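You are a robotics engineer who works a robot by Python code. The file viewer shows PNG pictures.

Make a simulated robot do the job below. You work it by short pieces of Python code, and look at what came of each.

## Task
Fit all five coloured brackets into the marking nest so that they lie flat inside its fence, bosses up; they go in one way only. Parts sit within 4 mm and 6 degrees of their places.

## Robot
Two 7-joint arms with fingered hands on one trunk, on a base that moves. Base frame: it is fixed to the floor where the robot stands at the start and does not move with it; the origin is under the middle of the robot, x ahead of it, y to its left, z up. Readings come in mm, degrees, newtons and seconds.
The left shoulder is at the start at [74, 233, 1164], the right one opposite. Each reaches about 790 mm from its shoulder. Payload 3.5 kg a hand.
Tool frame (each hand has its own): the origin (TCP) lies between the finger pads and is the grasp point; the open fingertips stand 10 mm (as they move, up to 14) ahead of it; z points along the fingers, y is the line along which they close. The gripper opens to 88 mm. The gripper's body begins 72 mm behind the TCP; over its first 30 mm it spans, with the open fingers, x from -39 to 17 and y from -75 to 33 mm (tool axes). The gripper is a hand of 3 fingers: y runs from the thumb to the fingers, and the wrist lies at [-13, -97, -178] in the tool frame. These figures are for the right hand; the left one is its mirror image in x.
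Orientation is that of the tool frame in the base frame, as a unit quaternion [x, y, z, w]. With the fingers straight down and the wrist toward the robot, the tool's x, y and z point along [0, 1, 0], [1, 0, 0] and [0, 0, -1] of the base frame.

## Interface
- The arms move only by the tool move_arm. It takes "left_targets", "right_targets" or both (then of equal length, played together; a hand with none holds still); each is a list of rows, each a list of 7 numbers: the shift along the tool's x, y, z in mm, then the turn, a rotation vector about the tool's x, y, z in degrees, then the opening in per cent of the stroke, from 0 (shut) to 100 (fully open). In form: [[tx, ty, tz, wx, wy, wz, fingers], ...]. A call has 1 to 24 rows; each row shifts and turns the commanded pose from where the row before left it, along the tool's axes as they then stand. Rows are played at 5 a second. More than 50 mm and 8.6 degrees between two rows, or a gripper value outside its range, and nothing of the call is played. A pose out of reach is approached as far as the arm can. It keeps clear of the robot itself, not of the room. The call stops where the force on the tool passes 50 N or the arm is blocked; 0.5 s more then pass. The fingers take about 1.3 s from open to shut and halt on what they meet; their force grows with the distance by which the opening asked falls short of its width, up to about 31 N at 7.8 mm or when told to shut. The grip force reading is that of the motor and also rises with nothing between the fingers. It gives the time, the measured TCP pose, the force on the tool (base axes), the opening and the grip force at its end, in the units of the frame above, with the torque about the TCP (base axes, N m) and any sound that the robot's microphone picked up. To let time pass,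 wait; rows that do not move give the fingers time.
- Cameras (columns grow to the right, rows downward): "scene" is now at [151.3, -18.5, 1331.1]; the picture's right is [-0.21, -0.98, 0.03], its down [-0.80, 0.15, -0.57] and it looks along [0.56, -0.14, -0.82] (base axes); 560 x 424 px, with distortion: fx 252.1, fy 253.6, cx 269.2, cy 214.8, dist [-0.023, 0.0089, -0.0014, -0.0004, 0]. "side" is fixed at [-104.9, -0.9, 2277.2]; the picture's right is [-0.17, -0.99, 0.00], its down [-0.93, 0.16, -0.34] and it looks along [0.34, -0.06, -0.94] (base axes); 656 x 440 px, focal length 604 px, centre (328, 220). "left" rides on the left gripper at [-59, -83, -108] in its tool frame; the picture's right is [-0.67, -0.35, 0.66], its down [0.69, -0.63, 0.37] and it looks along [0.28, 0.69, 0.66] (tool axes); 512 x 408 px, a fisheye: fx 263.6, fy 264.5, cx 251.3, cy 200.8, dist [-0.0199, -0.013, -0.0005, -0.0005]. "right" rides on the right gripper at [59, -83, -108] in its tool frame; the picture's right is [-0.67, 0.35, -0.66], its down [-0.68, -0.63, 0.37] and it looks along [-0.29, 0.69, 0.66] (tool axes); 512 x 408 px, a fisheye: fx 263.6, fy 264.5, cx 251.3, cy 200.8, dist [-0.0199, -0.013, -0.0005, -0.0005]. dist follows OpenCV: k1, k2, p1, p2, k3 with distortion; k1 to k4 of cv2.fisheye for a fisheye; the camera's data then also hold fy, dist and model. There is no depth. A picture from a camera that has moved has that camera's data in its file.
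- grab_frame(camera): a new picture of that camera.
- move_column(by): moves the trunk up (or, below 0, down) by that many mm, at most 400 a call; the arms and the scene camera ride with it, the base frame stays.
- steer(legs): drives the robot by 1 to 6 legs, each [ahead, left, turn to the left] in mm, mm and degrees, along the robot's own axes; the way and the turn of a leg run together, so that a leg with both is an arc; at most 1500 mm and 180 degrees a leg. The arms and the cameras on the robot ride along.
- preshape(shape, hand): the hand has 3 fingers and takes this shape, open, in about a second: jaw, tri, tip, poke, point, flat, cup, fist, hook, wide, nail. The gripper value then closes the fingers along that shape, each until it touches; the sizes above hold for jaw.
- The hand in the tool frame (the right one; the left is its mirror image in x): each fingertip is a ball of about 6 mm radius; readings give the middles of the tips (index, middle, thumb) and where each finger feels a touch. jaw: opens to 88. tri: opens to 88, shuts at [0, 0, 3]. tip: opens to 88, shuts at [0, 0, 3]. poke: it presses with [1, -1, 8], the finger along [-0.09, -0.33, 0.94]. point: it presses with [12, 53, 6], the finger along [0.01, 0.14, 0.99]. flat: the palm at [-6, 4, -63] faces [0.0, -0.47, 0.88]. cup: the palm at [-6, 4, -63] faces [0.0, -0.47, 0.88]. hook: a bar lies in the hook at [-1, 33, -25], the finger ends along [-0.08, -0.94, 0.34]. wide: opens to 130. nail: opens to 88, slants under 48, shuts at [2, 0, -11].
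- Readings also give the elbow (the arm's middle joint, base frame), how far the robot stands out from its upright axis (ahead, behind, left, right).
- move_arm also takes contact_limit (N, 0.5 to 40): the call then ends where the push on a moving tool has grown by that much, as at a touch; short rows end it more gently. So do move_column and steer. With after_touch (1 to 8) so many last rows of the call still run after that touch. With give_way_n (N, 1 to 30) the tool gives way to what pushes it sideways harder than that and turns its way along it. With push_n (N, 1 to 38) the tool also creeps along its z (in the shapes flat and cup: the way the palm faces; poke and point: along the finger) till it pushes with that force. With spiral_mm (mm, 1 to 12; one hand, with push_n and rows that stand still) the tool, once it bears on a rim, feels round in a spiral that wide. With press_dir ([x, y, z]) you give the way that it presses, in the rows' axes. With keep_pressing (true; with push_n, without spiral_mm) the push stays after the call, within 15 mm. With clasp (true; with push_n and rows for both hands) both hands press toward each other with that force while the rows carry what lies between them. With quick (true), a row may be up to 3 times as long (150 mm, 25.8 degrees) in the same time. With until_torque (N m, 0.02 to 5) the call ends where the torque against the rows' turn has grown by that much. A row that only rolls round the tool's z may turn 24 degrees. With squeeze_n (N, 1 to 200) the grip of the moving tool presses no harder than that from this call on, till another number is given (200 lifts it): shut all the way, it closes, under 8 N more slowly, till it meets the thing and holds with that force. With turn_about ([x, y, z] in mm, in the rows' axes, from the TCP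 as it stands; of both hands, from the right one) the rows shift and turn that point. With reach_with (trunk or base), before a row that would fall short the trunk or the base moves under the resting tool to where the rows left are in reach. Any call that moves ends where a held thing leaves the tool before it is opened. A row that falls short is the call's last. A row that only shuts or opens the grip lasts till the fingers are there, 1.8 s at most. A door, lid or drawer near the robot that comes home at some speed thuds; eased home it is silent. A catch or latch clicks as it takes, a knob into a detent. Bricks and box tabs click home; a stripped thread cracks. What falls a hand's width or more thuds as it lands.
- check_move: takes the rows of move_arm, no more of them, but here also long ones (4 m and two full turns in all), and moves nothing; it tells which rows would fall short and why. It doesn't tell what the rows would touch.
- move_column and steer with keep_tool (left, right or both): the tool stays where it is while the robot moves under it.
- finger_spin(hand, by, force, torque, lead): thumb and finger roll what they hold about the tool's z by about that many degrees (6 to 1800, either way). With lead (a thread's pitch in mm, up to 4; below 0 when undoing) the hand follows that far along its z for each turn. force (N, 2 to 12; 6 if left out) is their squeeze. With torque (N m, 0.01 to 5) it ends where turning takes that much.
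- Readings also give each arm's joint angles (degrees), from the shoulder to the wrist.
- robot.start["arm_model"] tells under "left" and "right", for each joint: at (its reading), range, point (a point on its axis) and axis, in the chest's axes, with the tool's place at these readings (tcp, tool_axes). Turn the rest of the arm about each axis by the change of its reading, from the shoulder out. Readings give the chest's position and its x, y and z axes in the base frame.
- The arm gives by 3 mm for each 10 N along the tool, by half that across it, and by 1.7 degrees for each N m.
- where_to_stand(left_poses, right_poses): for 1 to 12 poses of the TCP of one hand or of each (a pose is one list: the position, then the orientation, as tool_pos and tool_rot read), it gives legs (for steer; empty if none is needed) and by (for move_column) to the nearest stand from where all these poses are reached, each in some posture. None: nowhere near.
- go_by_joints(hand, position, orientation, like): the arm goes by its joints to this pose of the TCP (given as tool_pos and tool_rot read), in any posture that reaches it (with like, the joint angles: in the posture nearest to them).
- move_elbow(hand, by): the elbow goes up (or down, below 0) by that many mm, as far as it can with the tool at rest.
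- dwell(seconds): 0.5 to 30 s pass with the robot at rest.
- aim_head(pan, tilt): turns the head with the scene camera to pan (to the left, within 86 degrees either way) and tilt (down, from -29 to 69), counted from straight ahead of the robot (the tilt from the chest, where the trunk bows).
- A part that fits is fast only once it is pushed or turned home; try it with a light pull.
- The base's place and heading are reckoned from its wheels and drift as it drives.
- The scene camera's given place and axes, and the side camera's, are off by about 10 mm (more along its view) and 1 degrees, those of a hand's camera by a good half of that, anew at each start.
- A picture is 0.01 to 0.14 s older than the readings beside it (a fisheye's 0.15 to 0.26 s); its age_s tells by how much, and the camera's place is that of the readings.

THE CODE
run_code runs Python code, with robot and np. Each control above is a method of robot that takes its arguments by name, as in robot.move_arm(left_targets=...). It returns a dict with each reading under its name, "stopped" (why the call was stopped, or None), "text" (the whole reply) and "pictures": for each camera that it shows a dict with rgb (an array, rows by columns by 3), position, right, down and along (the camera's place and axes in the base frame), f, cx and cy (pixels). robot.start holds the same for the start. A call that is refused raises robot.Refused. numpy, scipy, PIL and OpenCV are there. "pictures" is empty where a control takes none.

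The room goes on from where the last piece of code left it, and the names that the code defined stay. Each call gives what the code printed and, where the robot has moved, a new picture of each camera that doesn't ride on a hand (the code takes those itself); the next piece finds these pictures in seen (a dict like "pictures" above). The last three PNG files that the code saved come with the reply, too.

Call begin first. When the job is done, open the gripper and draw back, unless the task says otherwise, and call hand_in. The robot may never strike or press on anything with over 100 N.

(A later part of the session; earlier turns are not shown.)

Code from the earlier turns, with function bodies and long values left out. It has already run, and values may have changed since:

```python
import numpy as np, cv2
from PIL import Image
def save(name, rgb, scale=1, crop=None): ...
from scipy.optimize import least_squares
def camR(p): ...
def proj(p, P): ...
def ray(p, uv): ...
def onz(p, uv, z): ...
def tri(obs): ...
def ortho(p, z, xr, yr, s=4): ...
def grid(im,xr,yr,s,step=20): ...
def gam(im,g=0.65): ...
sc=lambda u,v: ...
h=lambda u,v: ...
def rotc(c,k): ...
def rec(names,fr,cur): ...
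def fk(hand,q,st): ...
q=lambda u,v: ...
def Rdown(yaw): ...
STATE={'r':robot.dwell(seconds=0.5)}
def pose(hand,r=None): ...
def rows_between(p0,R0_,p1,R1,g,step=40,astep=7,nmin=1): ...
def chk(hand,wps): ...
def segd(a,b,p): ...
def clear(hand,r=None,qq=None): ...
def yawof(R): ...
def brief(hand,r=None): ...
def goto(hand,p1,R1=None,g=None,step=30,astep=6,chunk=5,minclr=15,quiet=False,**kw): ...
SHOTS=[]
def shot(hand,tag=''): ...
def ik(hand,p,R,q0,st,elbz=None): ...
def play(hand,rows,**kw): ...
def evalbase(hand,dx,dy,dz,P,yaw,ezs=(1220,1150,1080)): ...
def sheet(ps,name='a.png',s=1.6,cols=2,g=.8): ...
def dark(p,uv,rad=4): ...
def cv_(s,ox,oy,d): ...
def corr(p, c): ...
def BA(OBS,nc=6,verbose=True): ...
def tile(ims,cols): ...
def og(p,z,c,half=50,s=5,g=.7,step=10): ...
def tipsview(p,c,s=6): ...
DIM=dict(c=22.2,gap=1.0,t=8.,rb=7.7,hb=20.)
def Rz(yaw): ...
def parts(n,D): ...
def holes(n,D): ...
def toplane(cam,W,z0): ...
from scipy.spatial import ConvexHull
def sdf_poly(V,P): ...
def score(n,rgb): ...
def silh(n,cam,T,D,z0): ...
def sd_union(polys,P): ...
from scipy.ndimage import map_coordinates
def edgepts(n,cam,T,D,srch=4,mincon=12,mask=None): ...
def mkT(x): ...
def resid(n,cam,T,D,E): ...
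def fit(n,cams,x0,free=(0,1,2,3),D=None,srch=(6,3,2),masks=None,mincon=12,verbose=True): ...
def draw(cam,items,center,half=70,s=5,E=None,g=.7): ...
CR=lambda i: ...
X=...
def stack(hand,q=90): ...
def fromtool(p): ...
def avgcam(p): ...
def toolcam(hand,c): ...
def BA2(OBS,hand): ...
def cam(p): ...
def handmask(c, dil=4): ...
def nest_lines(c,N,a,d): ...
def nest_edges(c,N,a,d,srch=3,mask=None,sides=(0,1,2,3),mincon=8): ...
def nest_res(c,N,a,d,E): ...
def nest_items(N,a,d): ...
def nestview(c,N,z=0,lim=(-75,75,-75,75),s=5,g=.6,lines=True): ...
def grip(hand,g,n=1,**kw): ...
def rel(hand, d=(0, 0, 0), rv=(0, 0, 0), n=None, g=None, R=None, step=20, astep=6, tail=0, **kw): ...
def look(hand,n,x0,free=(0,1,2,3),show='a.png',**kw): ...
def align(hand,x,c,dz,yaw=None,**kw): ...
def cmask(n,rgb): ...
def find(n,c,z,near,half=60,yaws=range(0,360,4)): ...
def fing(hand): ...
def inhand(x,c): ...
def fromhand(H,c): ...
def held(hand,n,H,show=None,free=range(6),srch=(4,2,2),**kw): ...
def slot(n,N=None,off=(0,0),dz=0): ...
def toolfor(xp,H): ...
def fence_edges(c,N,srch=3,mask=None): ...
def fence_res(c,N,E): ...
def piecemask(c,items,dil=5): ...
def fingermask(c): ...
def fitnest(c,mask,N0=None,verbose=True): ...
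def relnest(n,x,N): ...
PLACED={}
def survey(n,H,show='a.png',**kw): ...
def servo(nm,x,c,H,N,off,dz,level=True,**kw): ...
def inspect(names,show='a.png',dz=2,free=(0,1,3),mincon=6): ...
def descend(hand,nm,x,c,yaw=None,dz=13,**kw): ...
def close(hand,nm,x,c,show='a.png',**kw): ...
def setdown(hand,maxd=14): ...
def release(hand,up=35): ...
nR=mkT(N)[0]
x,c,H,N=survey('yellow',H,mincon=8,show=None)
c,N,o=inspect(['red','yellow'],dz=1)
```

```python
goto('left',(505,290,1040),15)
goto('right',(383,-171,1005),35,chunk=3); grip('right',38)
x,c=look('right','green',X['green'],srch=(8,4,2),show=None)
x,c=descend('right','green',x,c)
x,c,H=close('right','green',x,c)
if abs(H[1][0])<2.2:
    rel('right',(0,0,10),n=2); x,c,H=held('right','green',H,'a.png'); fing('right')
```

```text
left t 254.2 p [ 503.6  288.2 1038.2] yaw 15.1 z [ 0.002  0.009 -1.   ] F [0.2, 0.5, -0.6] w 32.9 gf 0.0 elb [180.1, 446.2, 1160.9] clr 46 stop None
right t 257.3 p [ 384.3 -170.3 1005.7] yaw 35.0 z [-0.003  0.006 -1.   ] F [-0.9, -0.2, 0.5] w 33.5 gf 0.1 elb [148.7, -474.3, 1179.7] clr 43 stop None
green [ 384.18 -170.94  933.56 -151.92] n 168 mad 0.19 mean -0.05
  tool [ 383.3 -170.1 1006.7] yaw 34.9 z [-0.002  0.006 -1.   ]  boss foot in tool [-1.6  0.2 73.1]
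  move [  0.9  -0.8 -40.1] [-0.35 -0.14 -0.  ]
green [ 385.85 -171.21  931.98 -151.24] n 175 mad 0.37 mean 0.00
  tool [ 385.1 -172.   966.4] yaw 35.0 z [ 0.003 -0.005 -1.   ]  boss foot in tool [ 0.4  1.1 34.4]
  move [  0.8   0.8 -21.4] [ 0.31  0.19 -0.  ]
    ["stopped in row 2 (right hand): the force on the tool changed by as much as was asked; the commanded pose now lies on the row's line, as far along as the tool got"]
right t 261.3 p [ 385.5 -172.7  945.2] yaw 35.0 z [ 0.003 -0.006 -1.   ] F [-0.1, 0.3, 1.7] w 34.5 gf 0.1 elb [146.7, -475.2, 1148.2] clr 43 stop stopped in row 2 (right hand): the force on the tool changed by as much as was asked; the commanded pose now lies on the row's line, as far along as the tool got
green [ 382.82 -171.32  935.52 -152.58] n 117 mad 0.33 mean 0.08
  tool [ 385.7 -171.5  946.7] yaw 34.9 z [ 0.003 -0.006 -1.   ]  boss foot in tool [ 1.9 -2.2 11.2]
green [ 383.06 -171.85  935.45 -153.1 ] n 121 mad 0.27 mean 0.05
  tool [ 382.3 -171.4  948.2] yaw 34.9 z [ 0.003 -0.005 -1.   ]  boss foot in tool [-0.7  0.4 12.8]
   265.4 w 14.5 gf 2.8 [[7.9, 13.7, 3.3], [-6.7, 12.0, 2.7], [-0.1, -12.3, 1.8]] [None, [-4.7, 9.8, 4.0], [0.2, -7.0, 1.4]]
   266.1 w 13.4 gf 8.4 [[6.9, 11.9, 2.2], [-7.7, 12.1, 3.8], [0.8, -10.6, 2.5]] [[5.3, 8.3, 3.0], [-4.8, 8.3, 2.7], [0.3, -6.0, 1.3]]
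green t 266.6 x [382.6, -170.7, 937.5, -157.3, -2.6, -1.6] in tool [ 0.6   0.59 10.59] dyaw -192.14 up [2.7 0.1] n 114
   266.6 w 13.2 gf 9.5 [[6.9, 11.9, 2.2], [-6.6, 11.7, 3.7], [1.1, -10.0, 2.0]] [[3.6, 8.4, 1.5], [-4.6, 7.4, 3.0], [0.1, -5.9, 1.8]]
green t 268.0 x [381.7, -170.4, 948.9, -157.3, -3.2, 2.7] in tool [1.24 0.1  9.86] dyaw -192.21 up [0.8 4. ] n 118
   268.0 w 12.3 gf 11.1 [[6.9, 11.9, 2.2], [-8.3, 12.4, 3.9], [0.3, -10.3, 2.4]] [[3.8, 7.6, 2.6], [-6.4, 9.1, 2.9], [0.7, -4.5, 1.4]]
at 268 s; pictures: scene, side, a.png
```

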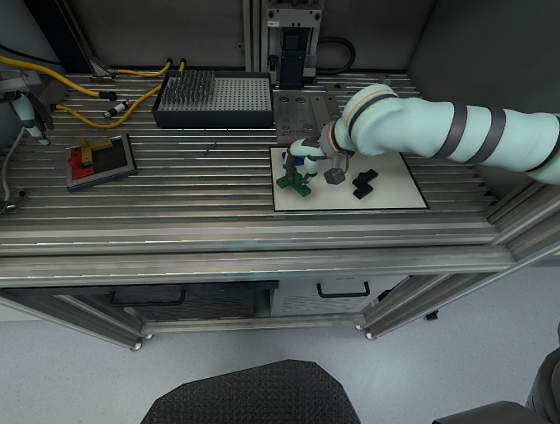

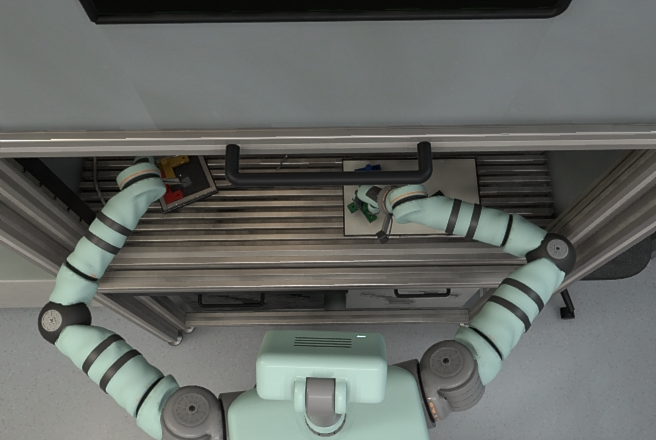

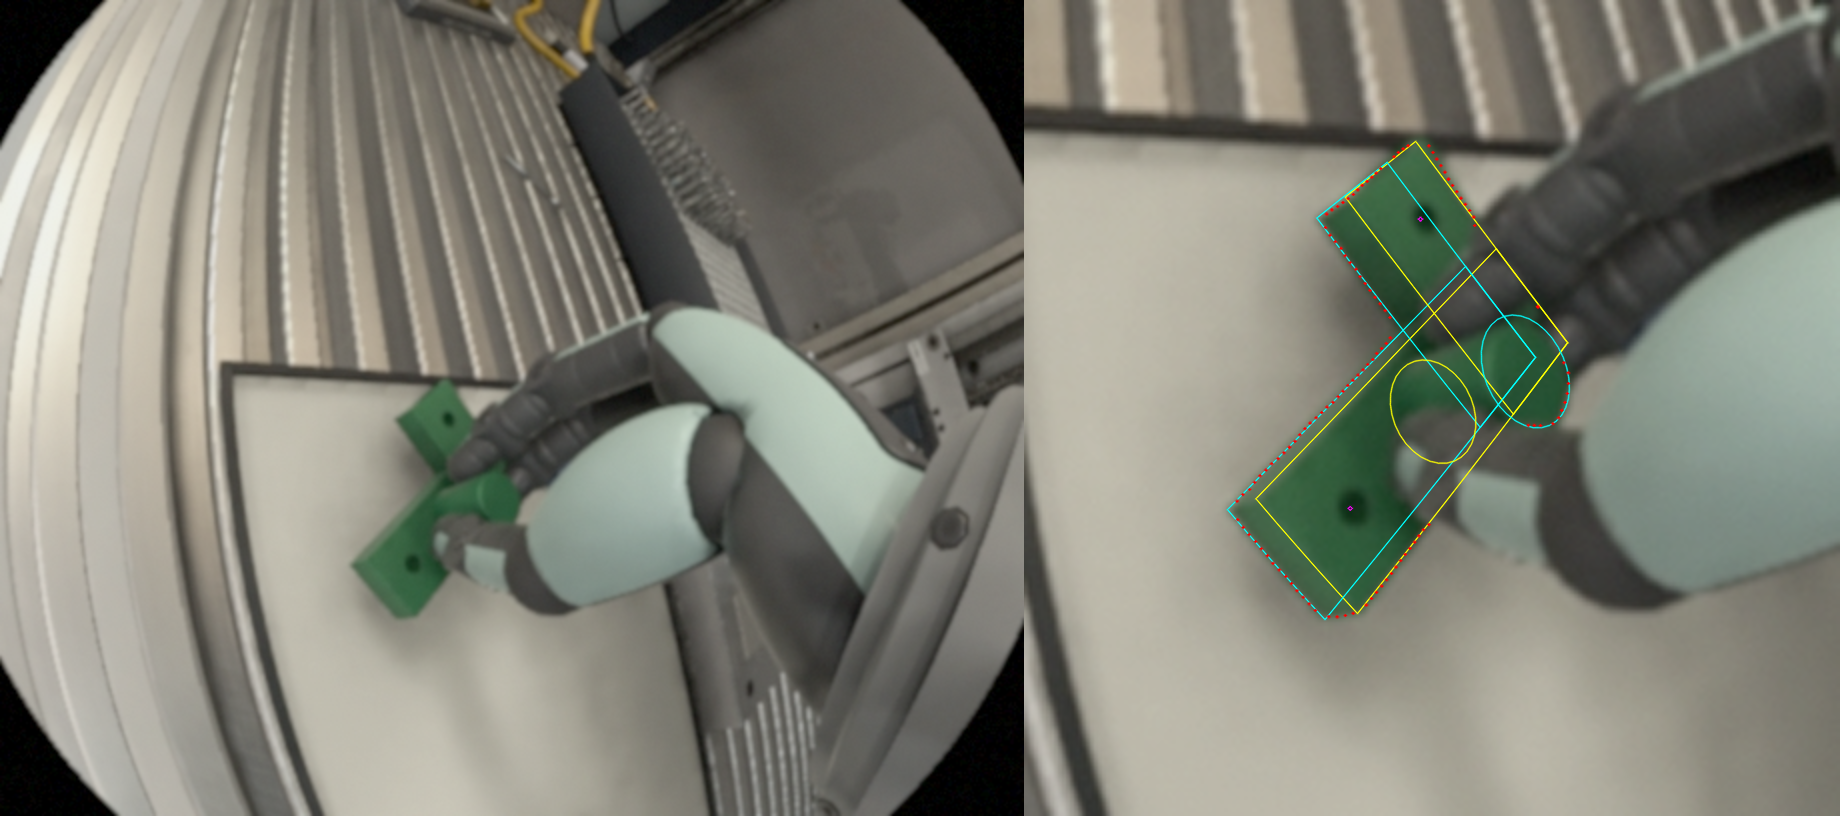

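```python
rel('right',(0,0,14),n=2)
goto('right',(425,-35,972),-50,step=25,astep=6,chunk=20); fing('right')
x,c,H=held('right','green',H); 
goto('right',(425,-35,953),-50,step=10)
r=setdown('right',15)
assert pose('right')[0][2]<947
release('right',50)
goto('right',(400,-200,1030),-30,chunk=10); goto('right',(350,-300,1040),-15,chunk=4)
goto('left',(470,130,1030),20,chunk=4); grip('left',38)
goto('left',(427,-33,1000),36,chunk=10)
c=cam(shot('left')); x=find('green',c,929.5,(427,-35),half=30); print(x)
x,c=look('left','green',x)
```

```text
right t 272.9 p [424.4 -36.3 972.1] yaw -49.7 z [-0.004 -0.001 -1.   ] F [0.0, 0.2, -1.4] w 12.2 gf 12.3 elb [261.4, -238.2, 1219.7] clr 255 stop None
   272.9 w 12.2 gf 12.3 [[6.7, 11.3, 1.3], [-7.5, 10.7, 3.0], [0.3, -10.3, 2.4]] [[4.6, 7.9, 2.1], [-5.1, 8.1, 3.5], [-0.3, -6.7, 2.3]]
green t 273.4 x [425.2, -36.6, 961.1, 121.7, -1.8, 3.5] in tool [ 0.41  0.52 11.35] dyaw 171.30 up [3.6 0.9] n 118
right t 274.1 p [425.  -33.4 953.3] yaw -50.1 z [-0.004  0.005 -1.   ] F [-0.4, -0.2, 0.1] w 12.2 gf 12.2 elb [263.6, -233.5, 1208.8] clr 258 stop None
    ["stopped in row 10 (right hand): the force on the tool changed by as much as was asked; the commanded pose now lies on the row's line, as far along as the tool got"]
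right t 276.8 p [424.8 -33.5 942.8] yaw -50.2 z [-0.003  0.008 -1.   ] F [1.1, -0.5, -0.8] w 11.7 gf 11.7 elb [262.6, -233.0, 1198.8] clr 259 stop stopped in row 10 (right hand): the force on the tool changed by as much as was asked; the commanded pose now lies on the row's line, as far along as the tool got
   279.0 w 33.9 gf 0.1 [[7.6, 23.0, 2.7], [-6.7, 23.3, 3.0], [-0.1, -23.0, 1.7]] None
right t 281.9 p [ 400.7 -200.  1029.8] yaw -30.0 z [ 0.004  0.    -1.   ] F [0.0, 0.6, -0.1] w 34.4 gf 0.0 elb [190.1, -428.0, 1225.1] clr 76 stop None
right t 283.8 p [ 349.9 -299.  1037.7] yaw -15.3 z [-0.002 -0.001 -1.   ] F [0.5, 0.6, -0.3] w 34.4 gf 0.0 elb [69.0, -507.5, 1231.8] clr 66 stop None
left t 286.1 p [ 471.   130.7 1028.2] yaw 20.0 z [-0.002 -0.003 -1.   ] F [-0.5, -0.4, 0.8] w 32.9 gf 0.1 elb [242.2, 360.4, 1172.4] clr 97 stop None
left t 288.4 p [ 426.3  -36.1 1001.7] yaw 36.0 z [ 0.005 -0.007 -1.   ] F [-0.8, -0.1, -0.2] w 32.9 gf 0.1 elb [258.5, 199.3, 1195.9] clr 218 stop None
[425.5 -35.5 929.5 120. ]
green [427.   -32.93 925.84 120.19] n 179 mad 0.30 mean -0.06
  tool [ 427.1  -35.3 1001.3] yaw 35.9 z [ 0.005 -0.007 -1.   ]  boss foot in tool [ 2.7  1.3 75.5]
at 289 s; pictures: scene, side, a.png
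```

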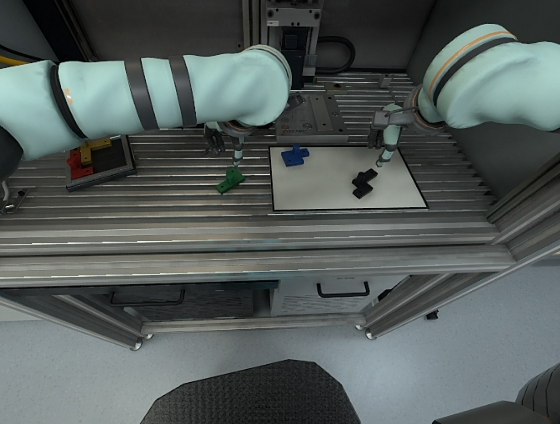

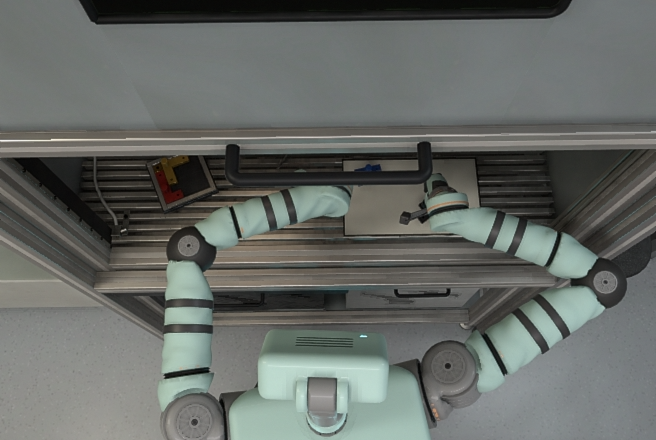

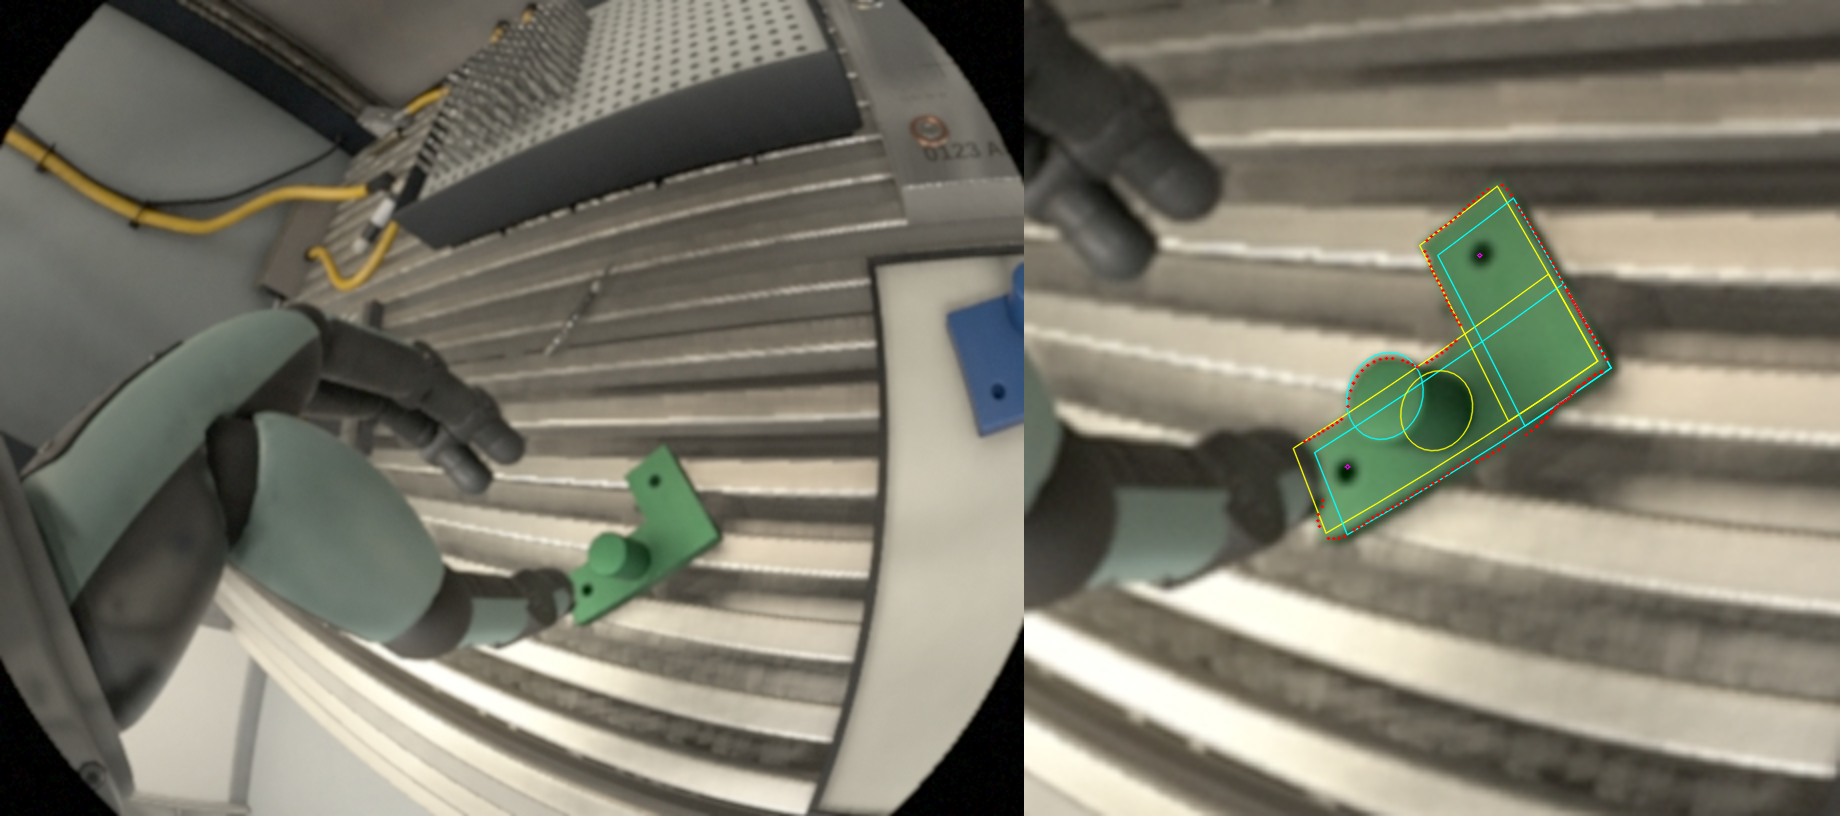

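```python
def holeobs(n,c,T,mask=None):
    R,t=T; out=[]; g=cv2.GaussianBlur(c['rgb'].astype(np.float32).max(2),(0,0),0.7)
    for h_ in holes(n,DIM):
        W=R@h_+t; uv=proj(c,W)
        if not(10<uv[0]<502 and 10<uv[1]<398): continue
        ppm=c['f']/np.linalg.norm(W-c['position']); rad=int(round(2.4*ppm+2))
        q_=dark(c,uv,rad)
        a=np.linspace(0,2*np.pi,16,endpoint=False); ring=map_coordinates(g,[q_[1]+(rad+.5)*np.sin(a),q_[0]+(rad+.5)*np.cos(a)],order=1)
        cen=map_coordinates(g,[[q_[1]],[q_[0]]],order=1)[0]; bg=np.median(ring)
        if np.linalg.norm(q_-uv)<3 and cen<.65*bg and ring.min()>.72*bg and ring.max()<1.4*bg: out.append((h_,q_))
    return out
def fit(n,cams,x0,free=(0,1,2,3),D=None,srch=(6,3,2),masks=None,mincon=12,verbose=True):
    D=D or DIM; x=np.array(x0,float); free=list(free); bias=0.
    for it,sr in enumerate(srch):
        Es=[edgepts(n,c,mkT(x),D,sr,mincon,None if masks is None else masks[i]) for i,c in enumerate(cams)]
        Hs=[holeobs(n,c,mkT(x)) if it>0 else [] for c in cams]
        def f(v):
            y=x.copy(); y[free]=v[:-1]; T=mkT(y)
            e=[resid(n,c,T,D,E)-v[-1] for c,E in zip(cams,Es)]
            for c,hs in zip(cams,Hs):
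                for h_,q_ in hs: e.append(np.tile(proj(c,T[0]@h_+T[1])-q_,15))
            e.append(np.full(10,v[-1]*.7))
            return np.concatenate(e)
        s=least_squares(f,np.r_[x[free],bias],loss='cauchy',f_scale=.5); x[free]=s.x[:-1]; bias=s.x[-1]
    if verbose: print(n,np.round(x,2),'n',len(Es[0][0]),'holes',len(Hs[0]),'mad %.2f'%np.median(np.abs(s.fun)),'bias %.2f'%bias)
    return x,Es
x,Es=fit('green',[c],x)
x[2]=930; x,Es=fit('green',[c],x,free=(0,1,3))
x,c=descend('left','green',x,c,yaw=40,free=(0,1,3))
fit('green',[c],x)
x,c,H=close('left','green',x,c)
if abs(H[1][0])<2.2:
    rel('left',(0,0,10),n=2); x,c,H=held('left','green',H,'a.png'); fing('left')
```

```text
green [426.21 -34.5  929.   120.22] n 177 holes 2 mad 0.30 bias -0.43
green [425.95 -34.97 930.   120.23] n 176 holes 2 mad 0.41 bias -0.52
  move [ -1.2   0.4 -38.3] [0.38 0.31 4.06]
green [424.95 -35.04 930.   118.58] n 151 holes 1 mad 0.46 bias -0.53
  tool [425.5 -34.  963.1] yaw 40.0 z [-0.002  0.006 -1.   ]  boss foot in tool [-0.6 -1.2 33.1]
  move [ -0.6  -1.1 -20.1] [-0.32 -0.14  0.04]
left t 292.7 p [424.3 -36.5 941.1] yaw 39.9 z [ 0.003 -0.004 -1.   ] F [0.5, 0.4, 0.0] w 32.9 gf 0.0 elb [262.5, 187.2, 1160.2] clr 228 stop None
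green [425.92 -33.19 930.   120.66] n 157 holes 2 mad 0.32 bias -1.82
  tool [423.3 -35.3 941.7] yaw 40.0 z [ 0.002 -0.003 -1.   ]  boss foot in tool [-0.1  3.4 11.7]
green [425.96 -32.39 930.   120.26] n 136 holes 1 mad 0.30 bias -1.64
  tool [426.5 -32.5 943.8] yaw 40.0 z [ 0.003 -0.002 -1.   ]  boss foot in tool [ 0.5 -0.4 13.8]
green [426.36 -31.25 928.17 120.47] n 148 holes 1 mad 0.38 bias -1.41
   296.4 w 14.0 gf 4.5 [[-7.5, 11.7, 2.7], [7.0, 12.7, 2.5], [0.1, -12.2, 1.8]] [[-4.6, 7.8, 3.4], [4.9, 8.0, 2.3], [-0.1, -7.2, 2.6]]
   297.0 w 12.2 gf 8.4 [[-8.0, 9.5, 2.6], [7.1, 11.2, 3.1], [0.4, -10.4, 2.5]] [[-5.4, 7.3, 3.2], [4.9, 8.1, 1.7], [0.4, -7.1, 2.6]]
green t 297.5 x [424.0, -33.9, 936.9, 118.8, -3.3, 3.4] in tool [ 0.7  -2.76  6.98] dyaw 78.78 up [0.2 4.9] n 107
   297.5 w 11.6 gf 8.4 [[-6.9, 10.2, 3.1], [7.5, 11.2, 3.2], [0.4, -10.4, 2.5]] [[-5.6, 6.9, 3.0], [6.9, 6.5, 3.3], [-0.2, -6.9, 2.8]]
green t 298.8 x [424.7, -31.4, 942.3, 119.7, -0.8, 2.0] in tool [ 2.06 -0.99 11.71] dyaw 79.74 up [-0.9  2. ] n 113
   298.8 w 11.6 gf 8.2 [[-6.9, 10.2, 3.1], [7.5, 11.2, 3.2], [0.4, -10.4, 2.5]] [[-4.8, 7.4, 3.4], [5.6, 6.1, 3.9], [-0.4, -6.9, 2.8]]
at 299 s; pictures: scene, side, a.png
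```

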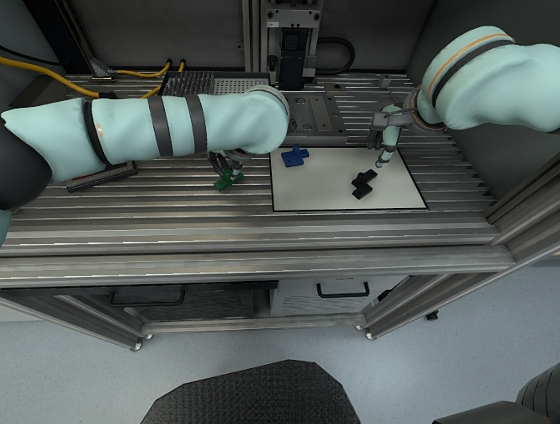

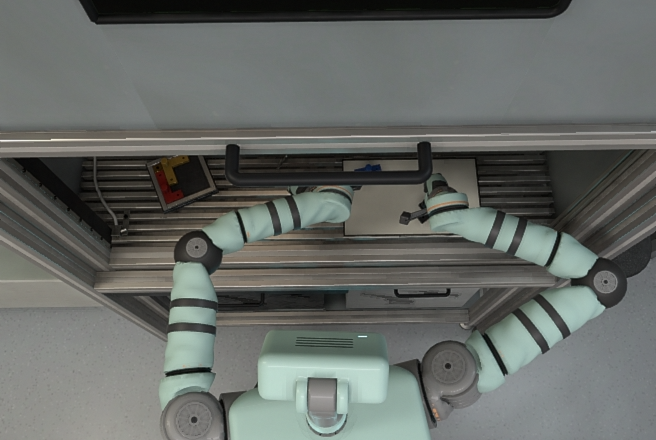

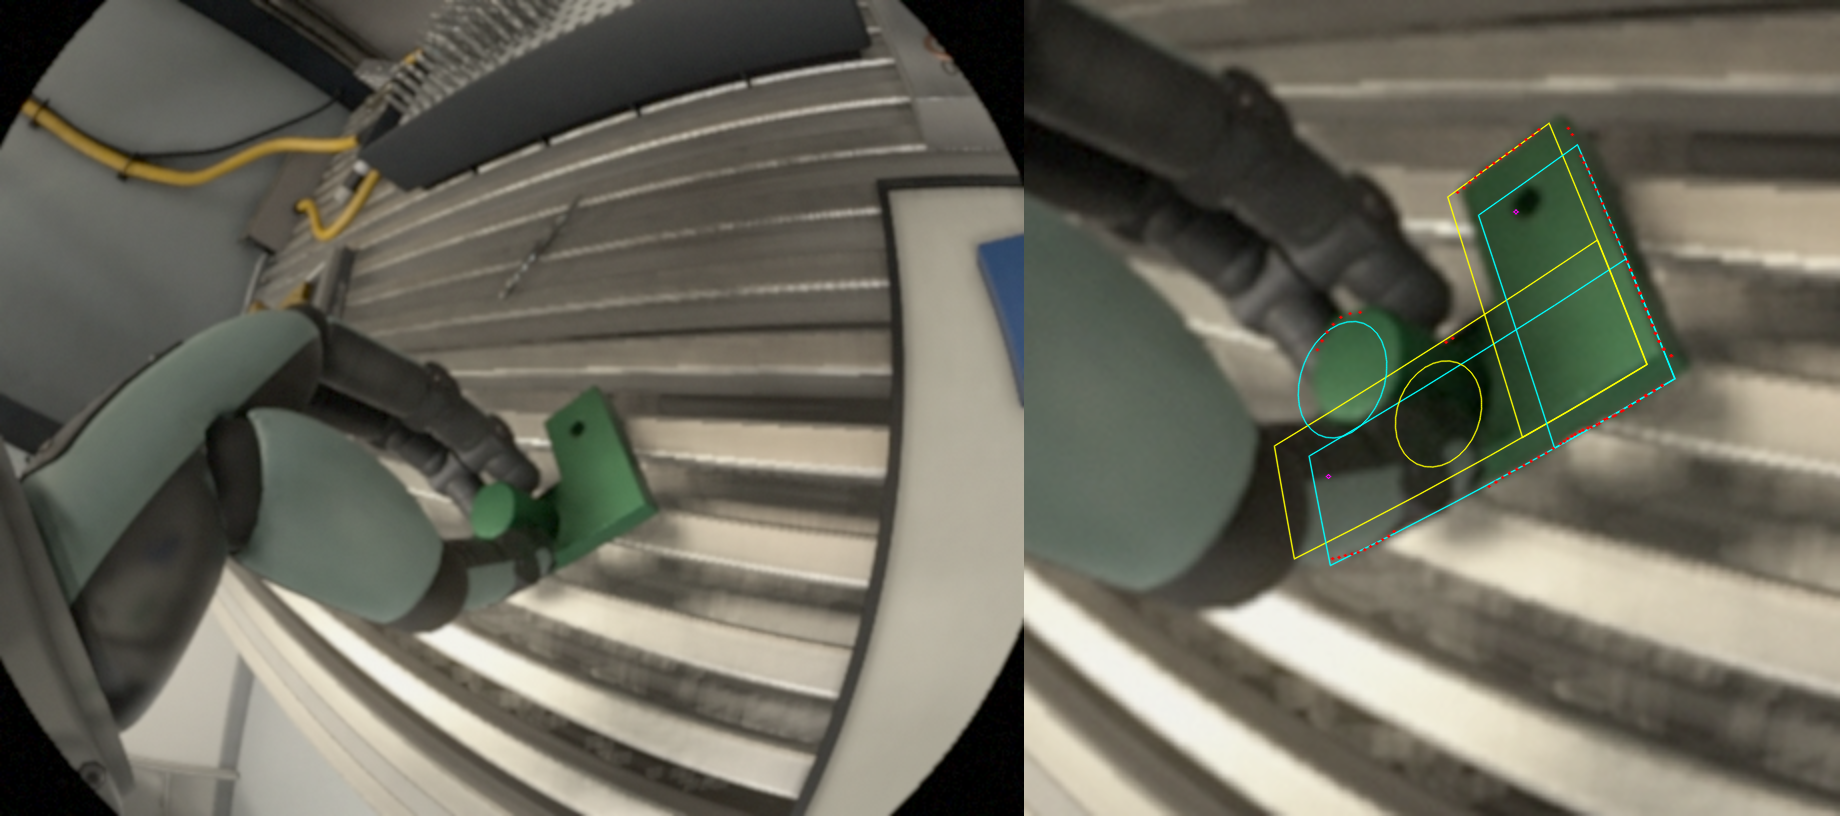

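```python
def score(n,rgb):
    f=rgb.astype(np.float32); R,G,B=f[...,0],f[...,1],f[...,2]
    if n=='red': return R-1.12*G
    if n=='green': return np.clip(np.minimum(G-R,G-B),-3,None)*1.5
    if n=='blue': return np.clip(B-1.0*G,-3,None)*1.7
    if n=='yellow': return (R+G)/2-1.15*B
    if n=='black': return -(R+G+B)/3
def gripmask(hand):
    m=np.zeros((408,512),np.uint8)
    for poly in ([[0,150],[160,148],[225,175],[258,205],[273,232],[268,246],[255,242],[238,241],[232,255],[205,245],[150,205]],
                 [[100,200],[150,200],[200,230],[225,265],[255,264],[272,264],[281,278],[278,290],[262,298],[232,310],[205,320],[100,300]]):
        P=np.array(poly)
        if hand=='right': P[:,0]=497-P[:,0]
        cv2.fillPoly(m,[np.int32(P)],1)
    return m>0
def held(hand,n,H,show=None,free=range(6),srch=(4,2,2),new=True,**kw):
    p=shot(hand,n+' held') if new else SHOTS[-1]; c=cam(p)
    x,Es=fit(n,[c],fromhand(H,c),free=free,masks=[gripmask(hand)],srch=srch,verbose=False,**kw)
    H2=inhand(x,c)
    print(n,'t',STATE['r']['clock'],'x',np.round(x,1).tolist(),'in tool',np.round(H2[1],2),'dyaw %.2f'%(x[3]-yawof(c['tR'])),'up',np.round(np.degrees(H2[0][:2,2]),1),'n',len(Es[0][0]),'holes',len(holeobs(n,c,mkT(x))))
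    if show: Image.fromarray(np.hstack([cv2.resize(gam(p['rgb']),None,fx=2,fy=2),draw(c,[(n,mkT(x))],x[:3],102,4,Es[0][0])])).save(show)
    return x,c,H2
H0=inhand(np.r_[c['tp']+c['tR']@[0,0,12.5],120],c)
x,c,H=held('left','green',H0,'a.png',new=False,srch=(5,3,2),mincon=8)
```

```text
green t 298.8 x [424.6, -36.0, 949.2, 119.1, 13.0, 4.5] in tool [-1.49 -3.98  4.74] dyaw 79.10 up [-12.9  -4.9] n 80 holes 1
at 299 s; pictures: a.png
```

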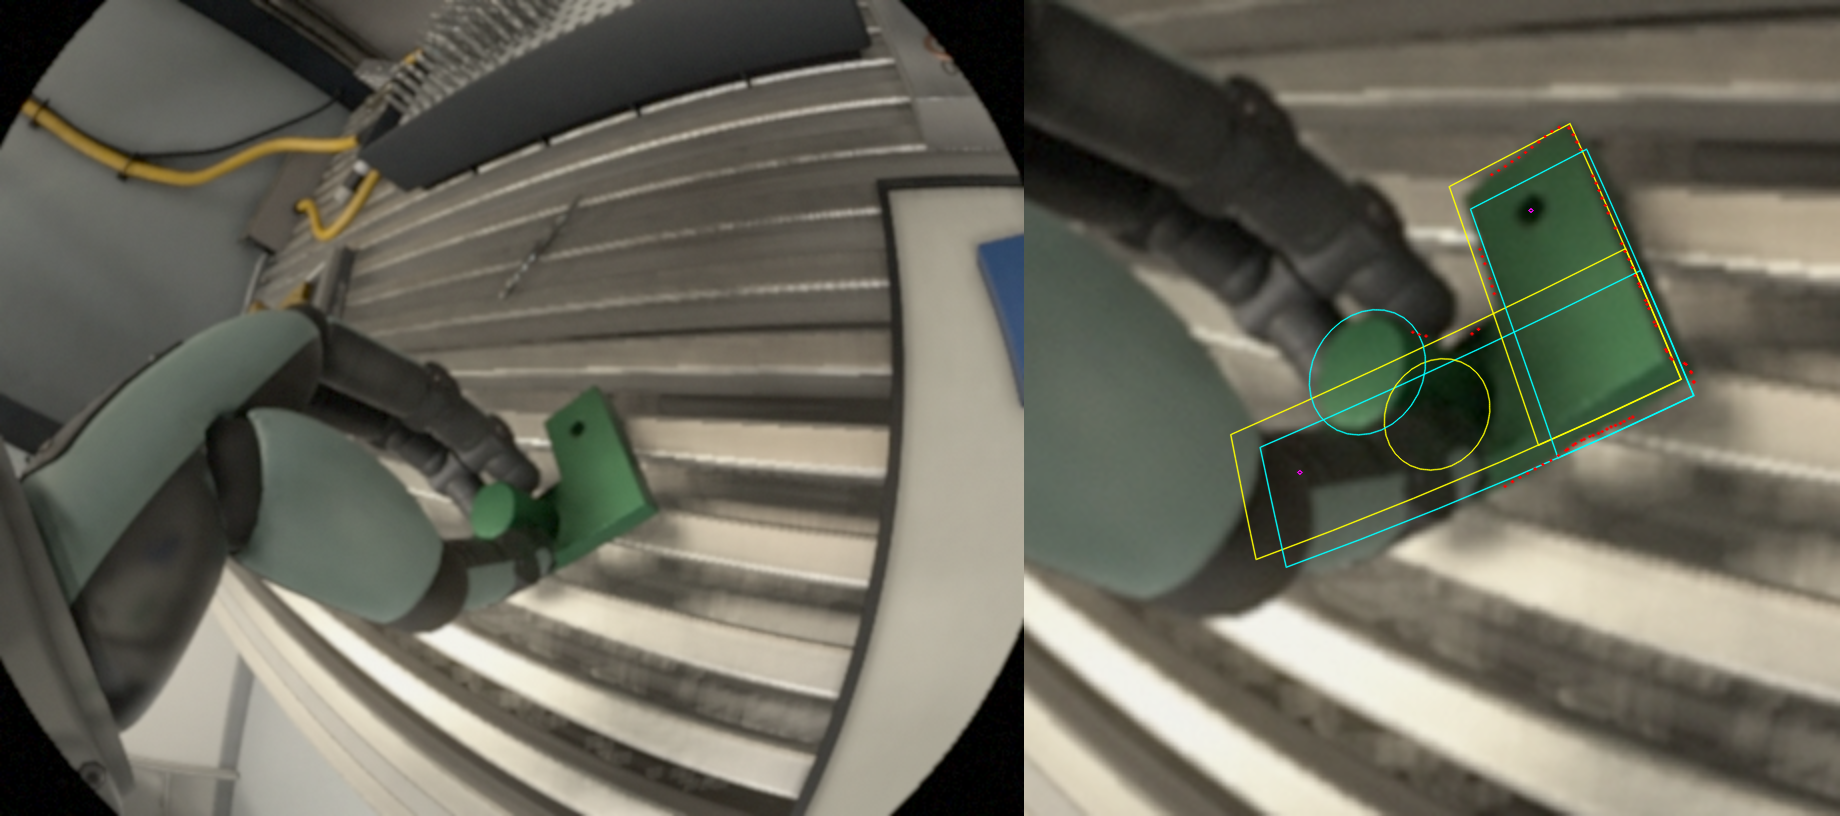

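```python
def score(n,rgb):
    f=cv2.GaussianBlur(rgb.astype(np.float32),(0,0),.6); R,G,B=f[...,0],f[...,1],f[...,2]; S=f.mean(2)+8
    if n=='red': return np.clip((R-G)/S,.1,.8)*100
    if n=='green': return np.clip(np.minimum(G-R,G-B)/S,0,.35)*200
    if n=='blue': return np.clip((B-G)/S,0,.4)*200
    if n=='yellow': return np.clip((G-B)/S,.12,.55)*170
    if n=='black': return -np.log(S)*60
def edgepts(n,cam,T,D,srch=4,mincon=12,mask=None):
    z0=T[1][2]; polys=silh(n,cam,T,D,z0); pts=[];nr=[]
    for V in polys:
        V=V[ConvexHull(V).vertices]
        for a,b in zip(V,np.roll(V,-1,0)):
            L=np.linalg.norm(b-a)
            if L<.3: continue
            m=max(1,int(L/1.2)); e=(b-a)/L
            for s in (np.arange(m)+.5)/m:
                if L>6 and min(s,1-s)*L<1.5: continue
                pts.append(a+s*(b-a)); nr.append([e[1],-e[0]])
    pts=np.array(pts); nr=np.array(nr)
    ok=(sd_union(polys,pts)>-1e-3)&(sd_union(polys,pts+2.5*nr)>2.0); pts=pts[ok]; nr=nr[ok]
    w3=lambda P:np.c_[P,np.full(len(P),z0)]
    uv=proj(cam,w3(pts)); tg=proj(cam,w3(pts+.5*np.c_[-nr[:,1],nr[:,0]]))-uv; tg/=np.linalg.norm(tg,axis=1)[:,None]+1e-9
    nn=np.c_[tg[:,1],-tg[:,0]]; un=proj(cam,w3(pts+nr))-uv; sg=np.sign((un*nn).sum(1)); nn*=sg[:,None]; ppm=np.abs((un*nn).sum(1))
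    S=cv2.GaussianBlur(score(n,cam['rgb']),(0,0),0.5); F=cv2.GaussianBlur(cam['rgb'].astype(np.float32),(0,0),.4)
    ss=np.arange(-srch-2,srch+2.01,.25); s2=np.arange(-2.5,2.51,.25); out=[];pp=[]
    H_,Wd=S.shape
    for u,m,k in zip(uv,nn,ppm):
        if not(6<u[0]<Wd-6 and 6<u[1]<H_-6) or np.hypot(u[0]-cam['cx'],u[1]-cam['cy'])>262: continue
        if mask is not None and mask[int(u[1]),int(u[0])]: continue
        xy=u+ss[:,None]*m; v=map_coordinates(S,[xy[:,1],xy[:,0]],order=1,mode='nearest')
        g=v[:-8]-v[8:]; sc_=ss[4:-4]; j=np.argmax(g)
        if g[j]<mincon or j<2 or j>len(g)-3: continue
        w=np.clip(g-.6*g[j],0,None)*(np.abs(sc_-sc_[j])<2); s0=(w*sc_).sum()/w.sum()
        for it in range(2):
            xy=u+(s0+s2)[:,None]*m; C=np.stack([map_coordinates(F[...,q_],[xy[:,1],xy[:,0]],order=1,mode='nearest') for q_ in range(3)],1)
            dv=C[-1]-C[0]
            if dv@dv<100: break
            al=np.clip((C-C[0])@dv/(dv@dv),0,1); s0+=np.clip(2.5-np.trapezoid(al,s2),-1,1)
        out.append(u+m*s0); pp.append(k)
    return np.array(out).reshape(-1,2),np.array(pp)
def fit(n,cams,x0,free=(0,1,2,3),D=None,srch=(6,3,2),masks=None,mincon=12,verbose=True,prior=None):
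    D=D or DIM; x=np.array(x0,float); free=list(free); bias=0.
    for it,sr in enumerate(srch):
        Es=[edgepts(n,c,mkT(x),D,sr,mincon,None if masks is None else masks[i]) for i,c in enumerate(cams)]
        Hs=[holeobs(n,c,mkT(x)) if it>0 else [] for c in cams]
        def f(v):
            y=x.copy(); y[free]=v[:-1]; T=mkT(y)
            e=[resid(n,c,T,D,E)-v[-1] for c,E in zip(cams,Es)]
            for c,hs in zip(cams,Hs):
                for h_,q_ in hs: e.append(np.tile(proj(c,T[0]@h_+T[1])-q_,10))
            e.append(np.full(100,v[-1]*.7))
            if prior is not None: e.append(np.tile(prior(y)*.1,50))
            return np.concatenate(e)
        s=least_squares(f,np.r_[x[free],bias],loss='cauchy',f_scale=.5 if it else 1.5); x[free]=s.x[:-1]; bias=s.x[-1]
    rr=resid(n,cams[0],mkT(x),D,Es[0]); FITQ.update(mad=np.median(np.abs(rr-bias)),bias=bias,nh=len(Hs[0]))
    if verbose: print(n,np.round(x,2),'n',len(Es[0][0]),'holes',len(Hs[0]),'mad %.2f'%FITQ['mad'],'bias %.2f'%bias)
    return x,Es
FITQ={}
def held(hand,n,H,show=None,free=range(6),srch=(4,2,2),new=True,mask=None,**kw):
    p=shot(hand,n+' held') if new else SHOTS[-1]; c=cam(p)
    def prior(y):
        Rh,th=inhand(y,c); g_=th+Rh[:,2]*9.5
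        return np.r_[(g_-[0,.5,3])/[1.,1.5,1.5],np.degrees(Rh[:2,2])/4]
    m=gripmask(hand) if mask is None else gripmask(hand)|mask(c)
    x,Es=fit(n,[c],fromhand(H,c),free=free,masks=[m],srch=srch,verbose=False,prior=prior,**kw)
    H2=inhand(x,c)
    print(n,'t',STATE['r']['clock'],'x',np.round(x,1).tolist(),'in tool',np.round(H2[1],2),'dyaw %.2f'%(x[3]-yawof(c['tR'])),'up',np.round(np.degrees(H2[0][:2,2]),1),'n',len(Es[0][0]),{k:round(float(v),2) for k,v in FITQ.items()})
    if show: Image.fromarray(np.hstack([cv2.resize(gam(p['rgb']),None,fx=2,fy=2),draw(c,[(n,mkT(x))],x[:3],102,4,Es[0][0])])).save(show)
    return x,c,H2
for i in (-6,-5,-4,-3): 
    cc=cam(SHOTS[i]); print(SHOTS[i]['tag'],np.round(cc['tp'],1)); fit('green',[cc],[425.5,-34,930,120],masks=[gripmask('left')])
x,c,H=held('left','green',H0,'a.png',new=False,srch=(6,3,2))
```

```text
green [ 427.1  -35.3 1001.3]
green [425.02 -36.88 932.4  120.58] n 180 holes 2 mad 0.56 bias 0.15
green [425.5 -34.  963.1]
green [424.3  -38.47 933.47 120.48] n 147 holes 1 mad 0.36 bias 0.13
green [423.3 -35.3 941.7]
green [424.13 -34.93 933.39 115.85] n 106 holes 1 mad 0.60 bias -0.03
green [426.5 -32.5 943.8]
green [423.88 -36.45 933.25 120.11] n 144 holes 1 mad 0.32 bias 0.13
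green t 298.8 x [425.7, -33.8, 942.9, 120.1, -0.1, 2.5] in tool [-0.45 -1.73 11.07] dyaw 80.15 up [-1.7  2. ] n 134 {'mad': 0.25, 'bias': 0.1, 'nh': 1.0}
at 299 s; pictures: a.png
```

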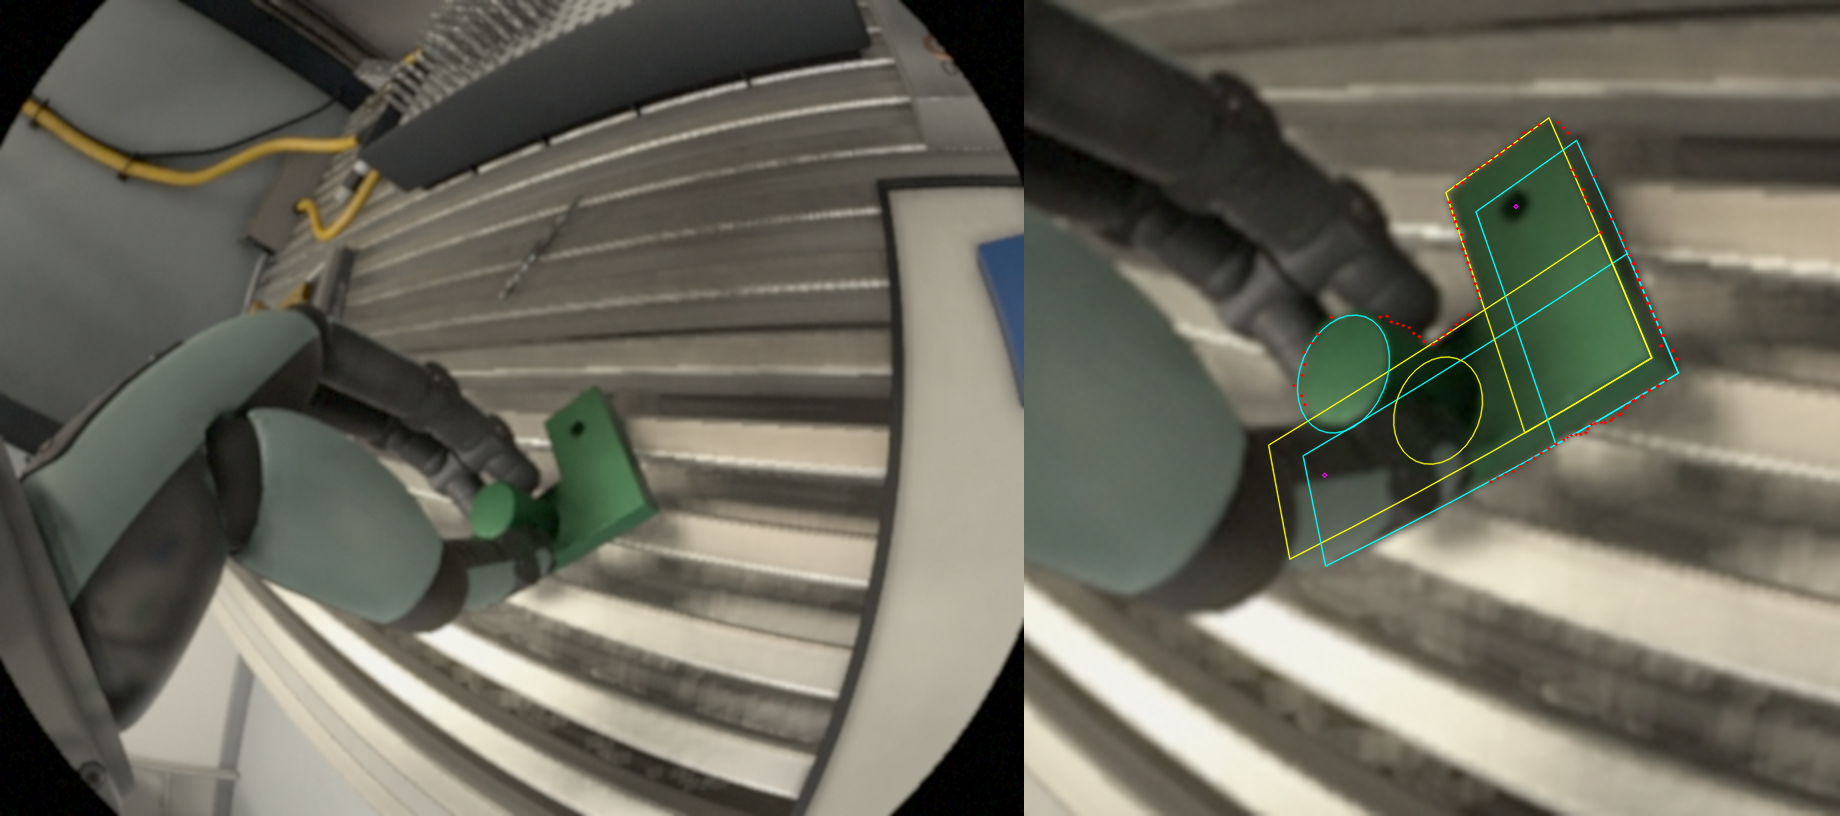

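```python
ZF={'z':12.3}
def held(hand,n,H,show=None,free=range(6),srch=(4,2,2),new=True,mask=None,**kw):
    p=shot(hand,n+' held') if new else SHOTS[-1]; c=cam(p)
    def prior(y):
        Rh,th=inhand(y,c); g_=th+Rh[:,2]*(ZF['z']-3)
        return np.r_[(g_-[0,.3,3])/[1.,1.5,.3],np.degrees(Rh[:2,2])/4]
    m=gripmask(hand) if mask is None else gripmask(hand)|mask(c)
    x,Es=fit(n,[c],fromhand(H,c),free=free,masks=[m],srch=srch,verbose=False,prior=prior,**kw)
    H2=inhand(x,c)
    print(n,'t',STATE['r']['clock'],'x',np.round(x,1).tolist(),'in tool',np.round(H2[1],2),'dyaw %.2f'%(x[3]-yawof(c['tR'])),'up',np.round(np.degrees(H2[0][:2,2]),1),'n',len(Es[0][0]),{k:round(float(v),2) for k,v in FITQ.items()})
    if show: Image.fromarray(np.hstack([cv2.resize(gam(p['rgb']),None,fx=2,fy=2),draw(c,[(n,mkT(x))],x[:3],102,4,Es[0][0])])).save(show)
    return x,c,H2
x,c,H=held('left','green',H0,None,new=False,srch=(6,3,2))
rel('left',(0,0,35),n=3)
Pt,Rt=toolfor(slot('green',off=(-1,-8),dz=22),H); print(Pt,yawof(Rt))
goto('left',(520,140,990),28,step=25,astep=5,chunk=12); fing('left')
goto('left',(Pt[0],Pt[1],988),Rt,step=25,astep=5,chunk=6); fing('left')
goto('left',Pt,Rt,step=10); 
x,c,H,N=survey('green',H)
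```

```text
green t 298.8 x [426.0, -33.2, 941.9, 119.9, 0.1, 1.8] in tool [-0.18 -1.19 12.1 ] dyaw 80.00 up [-1.4  1.3] n 135 {'mad': 0.27, 'bias': 0.14, 'nh': 1.0}
[565.09269911 233.80454389 975.01916027] 24.295803760757796
left t 301.8 p [519.5 141.4 990.6] yaw 28.2 z [ 0.004  0.002 -1.   ] F [-0.3, 0.5, -1.1] w 11.2 gf 12.0 elb [248.0, 335.7, 1156.4] clr 107 stop None
   301.8 w 11.2 gf 12.0 [[-6.9, 10.2, 3.1], [7.8, 9.7, 1.2], [-0.2, -10.7, 1.2]] [[-4.5, 6.6, 2.6], [5.6, 7.5, 3.1], [0.1, -6.5, 2.2]]
left t 303.4 p [566.8 234.4 985.2] yaw 24.1 z [ 0.026 -0.012 -1.   ] F [-0.3, -0.8, -1.3] w 11.3 gf 8.4 elb [231.9, 376.7, 1143.3] clr 67 stop None
   303.4 w 11.3 gf 8.4 [[-6.9, 10.2, 3.1], [7.8, 11.2, 2.0], [-0.2, -10.7, 1.2]] [[-4.7, 6.7, 3.5], [4.8, 7.1, 2.4], [0.0, -6.6, 2.0]]
left t 304.3 p [565.3 234.6 975.9] yaw 24.5 z [ 0.034 -0.014 -0.999] F [0.4, 0.7, 0.0] w 11.2 gf 8.0 elb [229.0, 379.1, 1140.2] clr 66 stop None
green t 304.8 x [565.1, 235.6, 963.7, 100.7, 1.6, -2.3] in tool [ 1.26  0.   12.19] dyaw 76.12 up [-2.1 -1.3] n 116 {'mad': 0.43, 'bias': 0.04, 'nh': 1.0}
  nest d [ 0.84 -0.41  0.92 -0.1 ] [(70, 0.13), (70, 0.18), (26, 0.17), (35, -0.24), (70, -0.12), (0, None)]
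  rel to slot [-4.03 -7.37 21.88 -3.49] tilt [ 1.6 -2.3] F [0.14, 0.21, -0.41] w 11.2 8.1
at 305 s; pictures: scene, side, a.png
```

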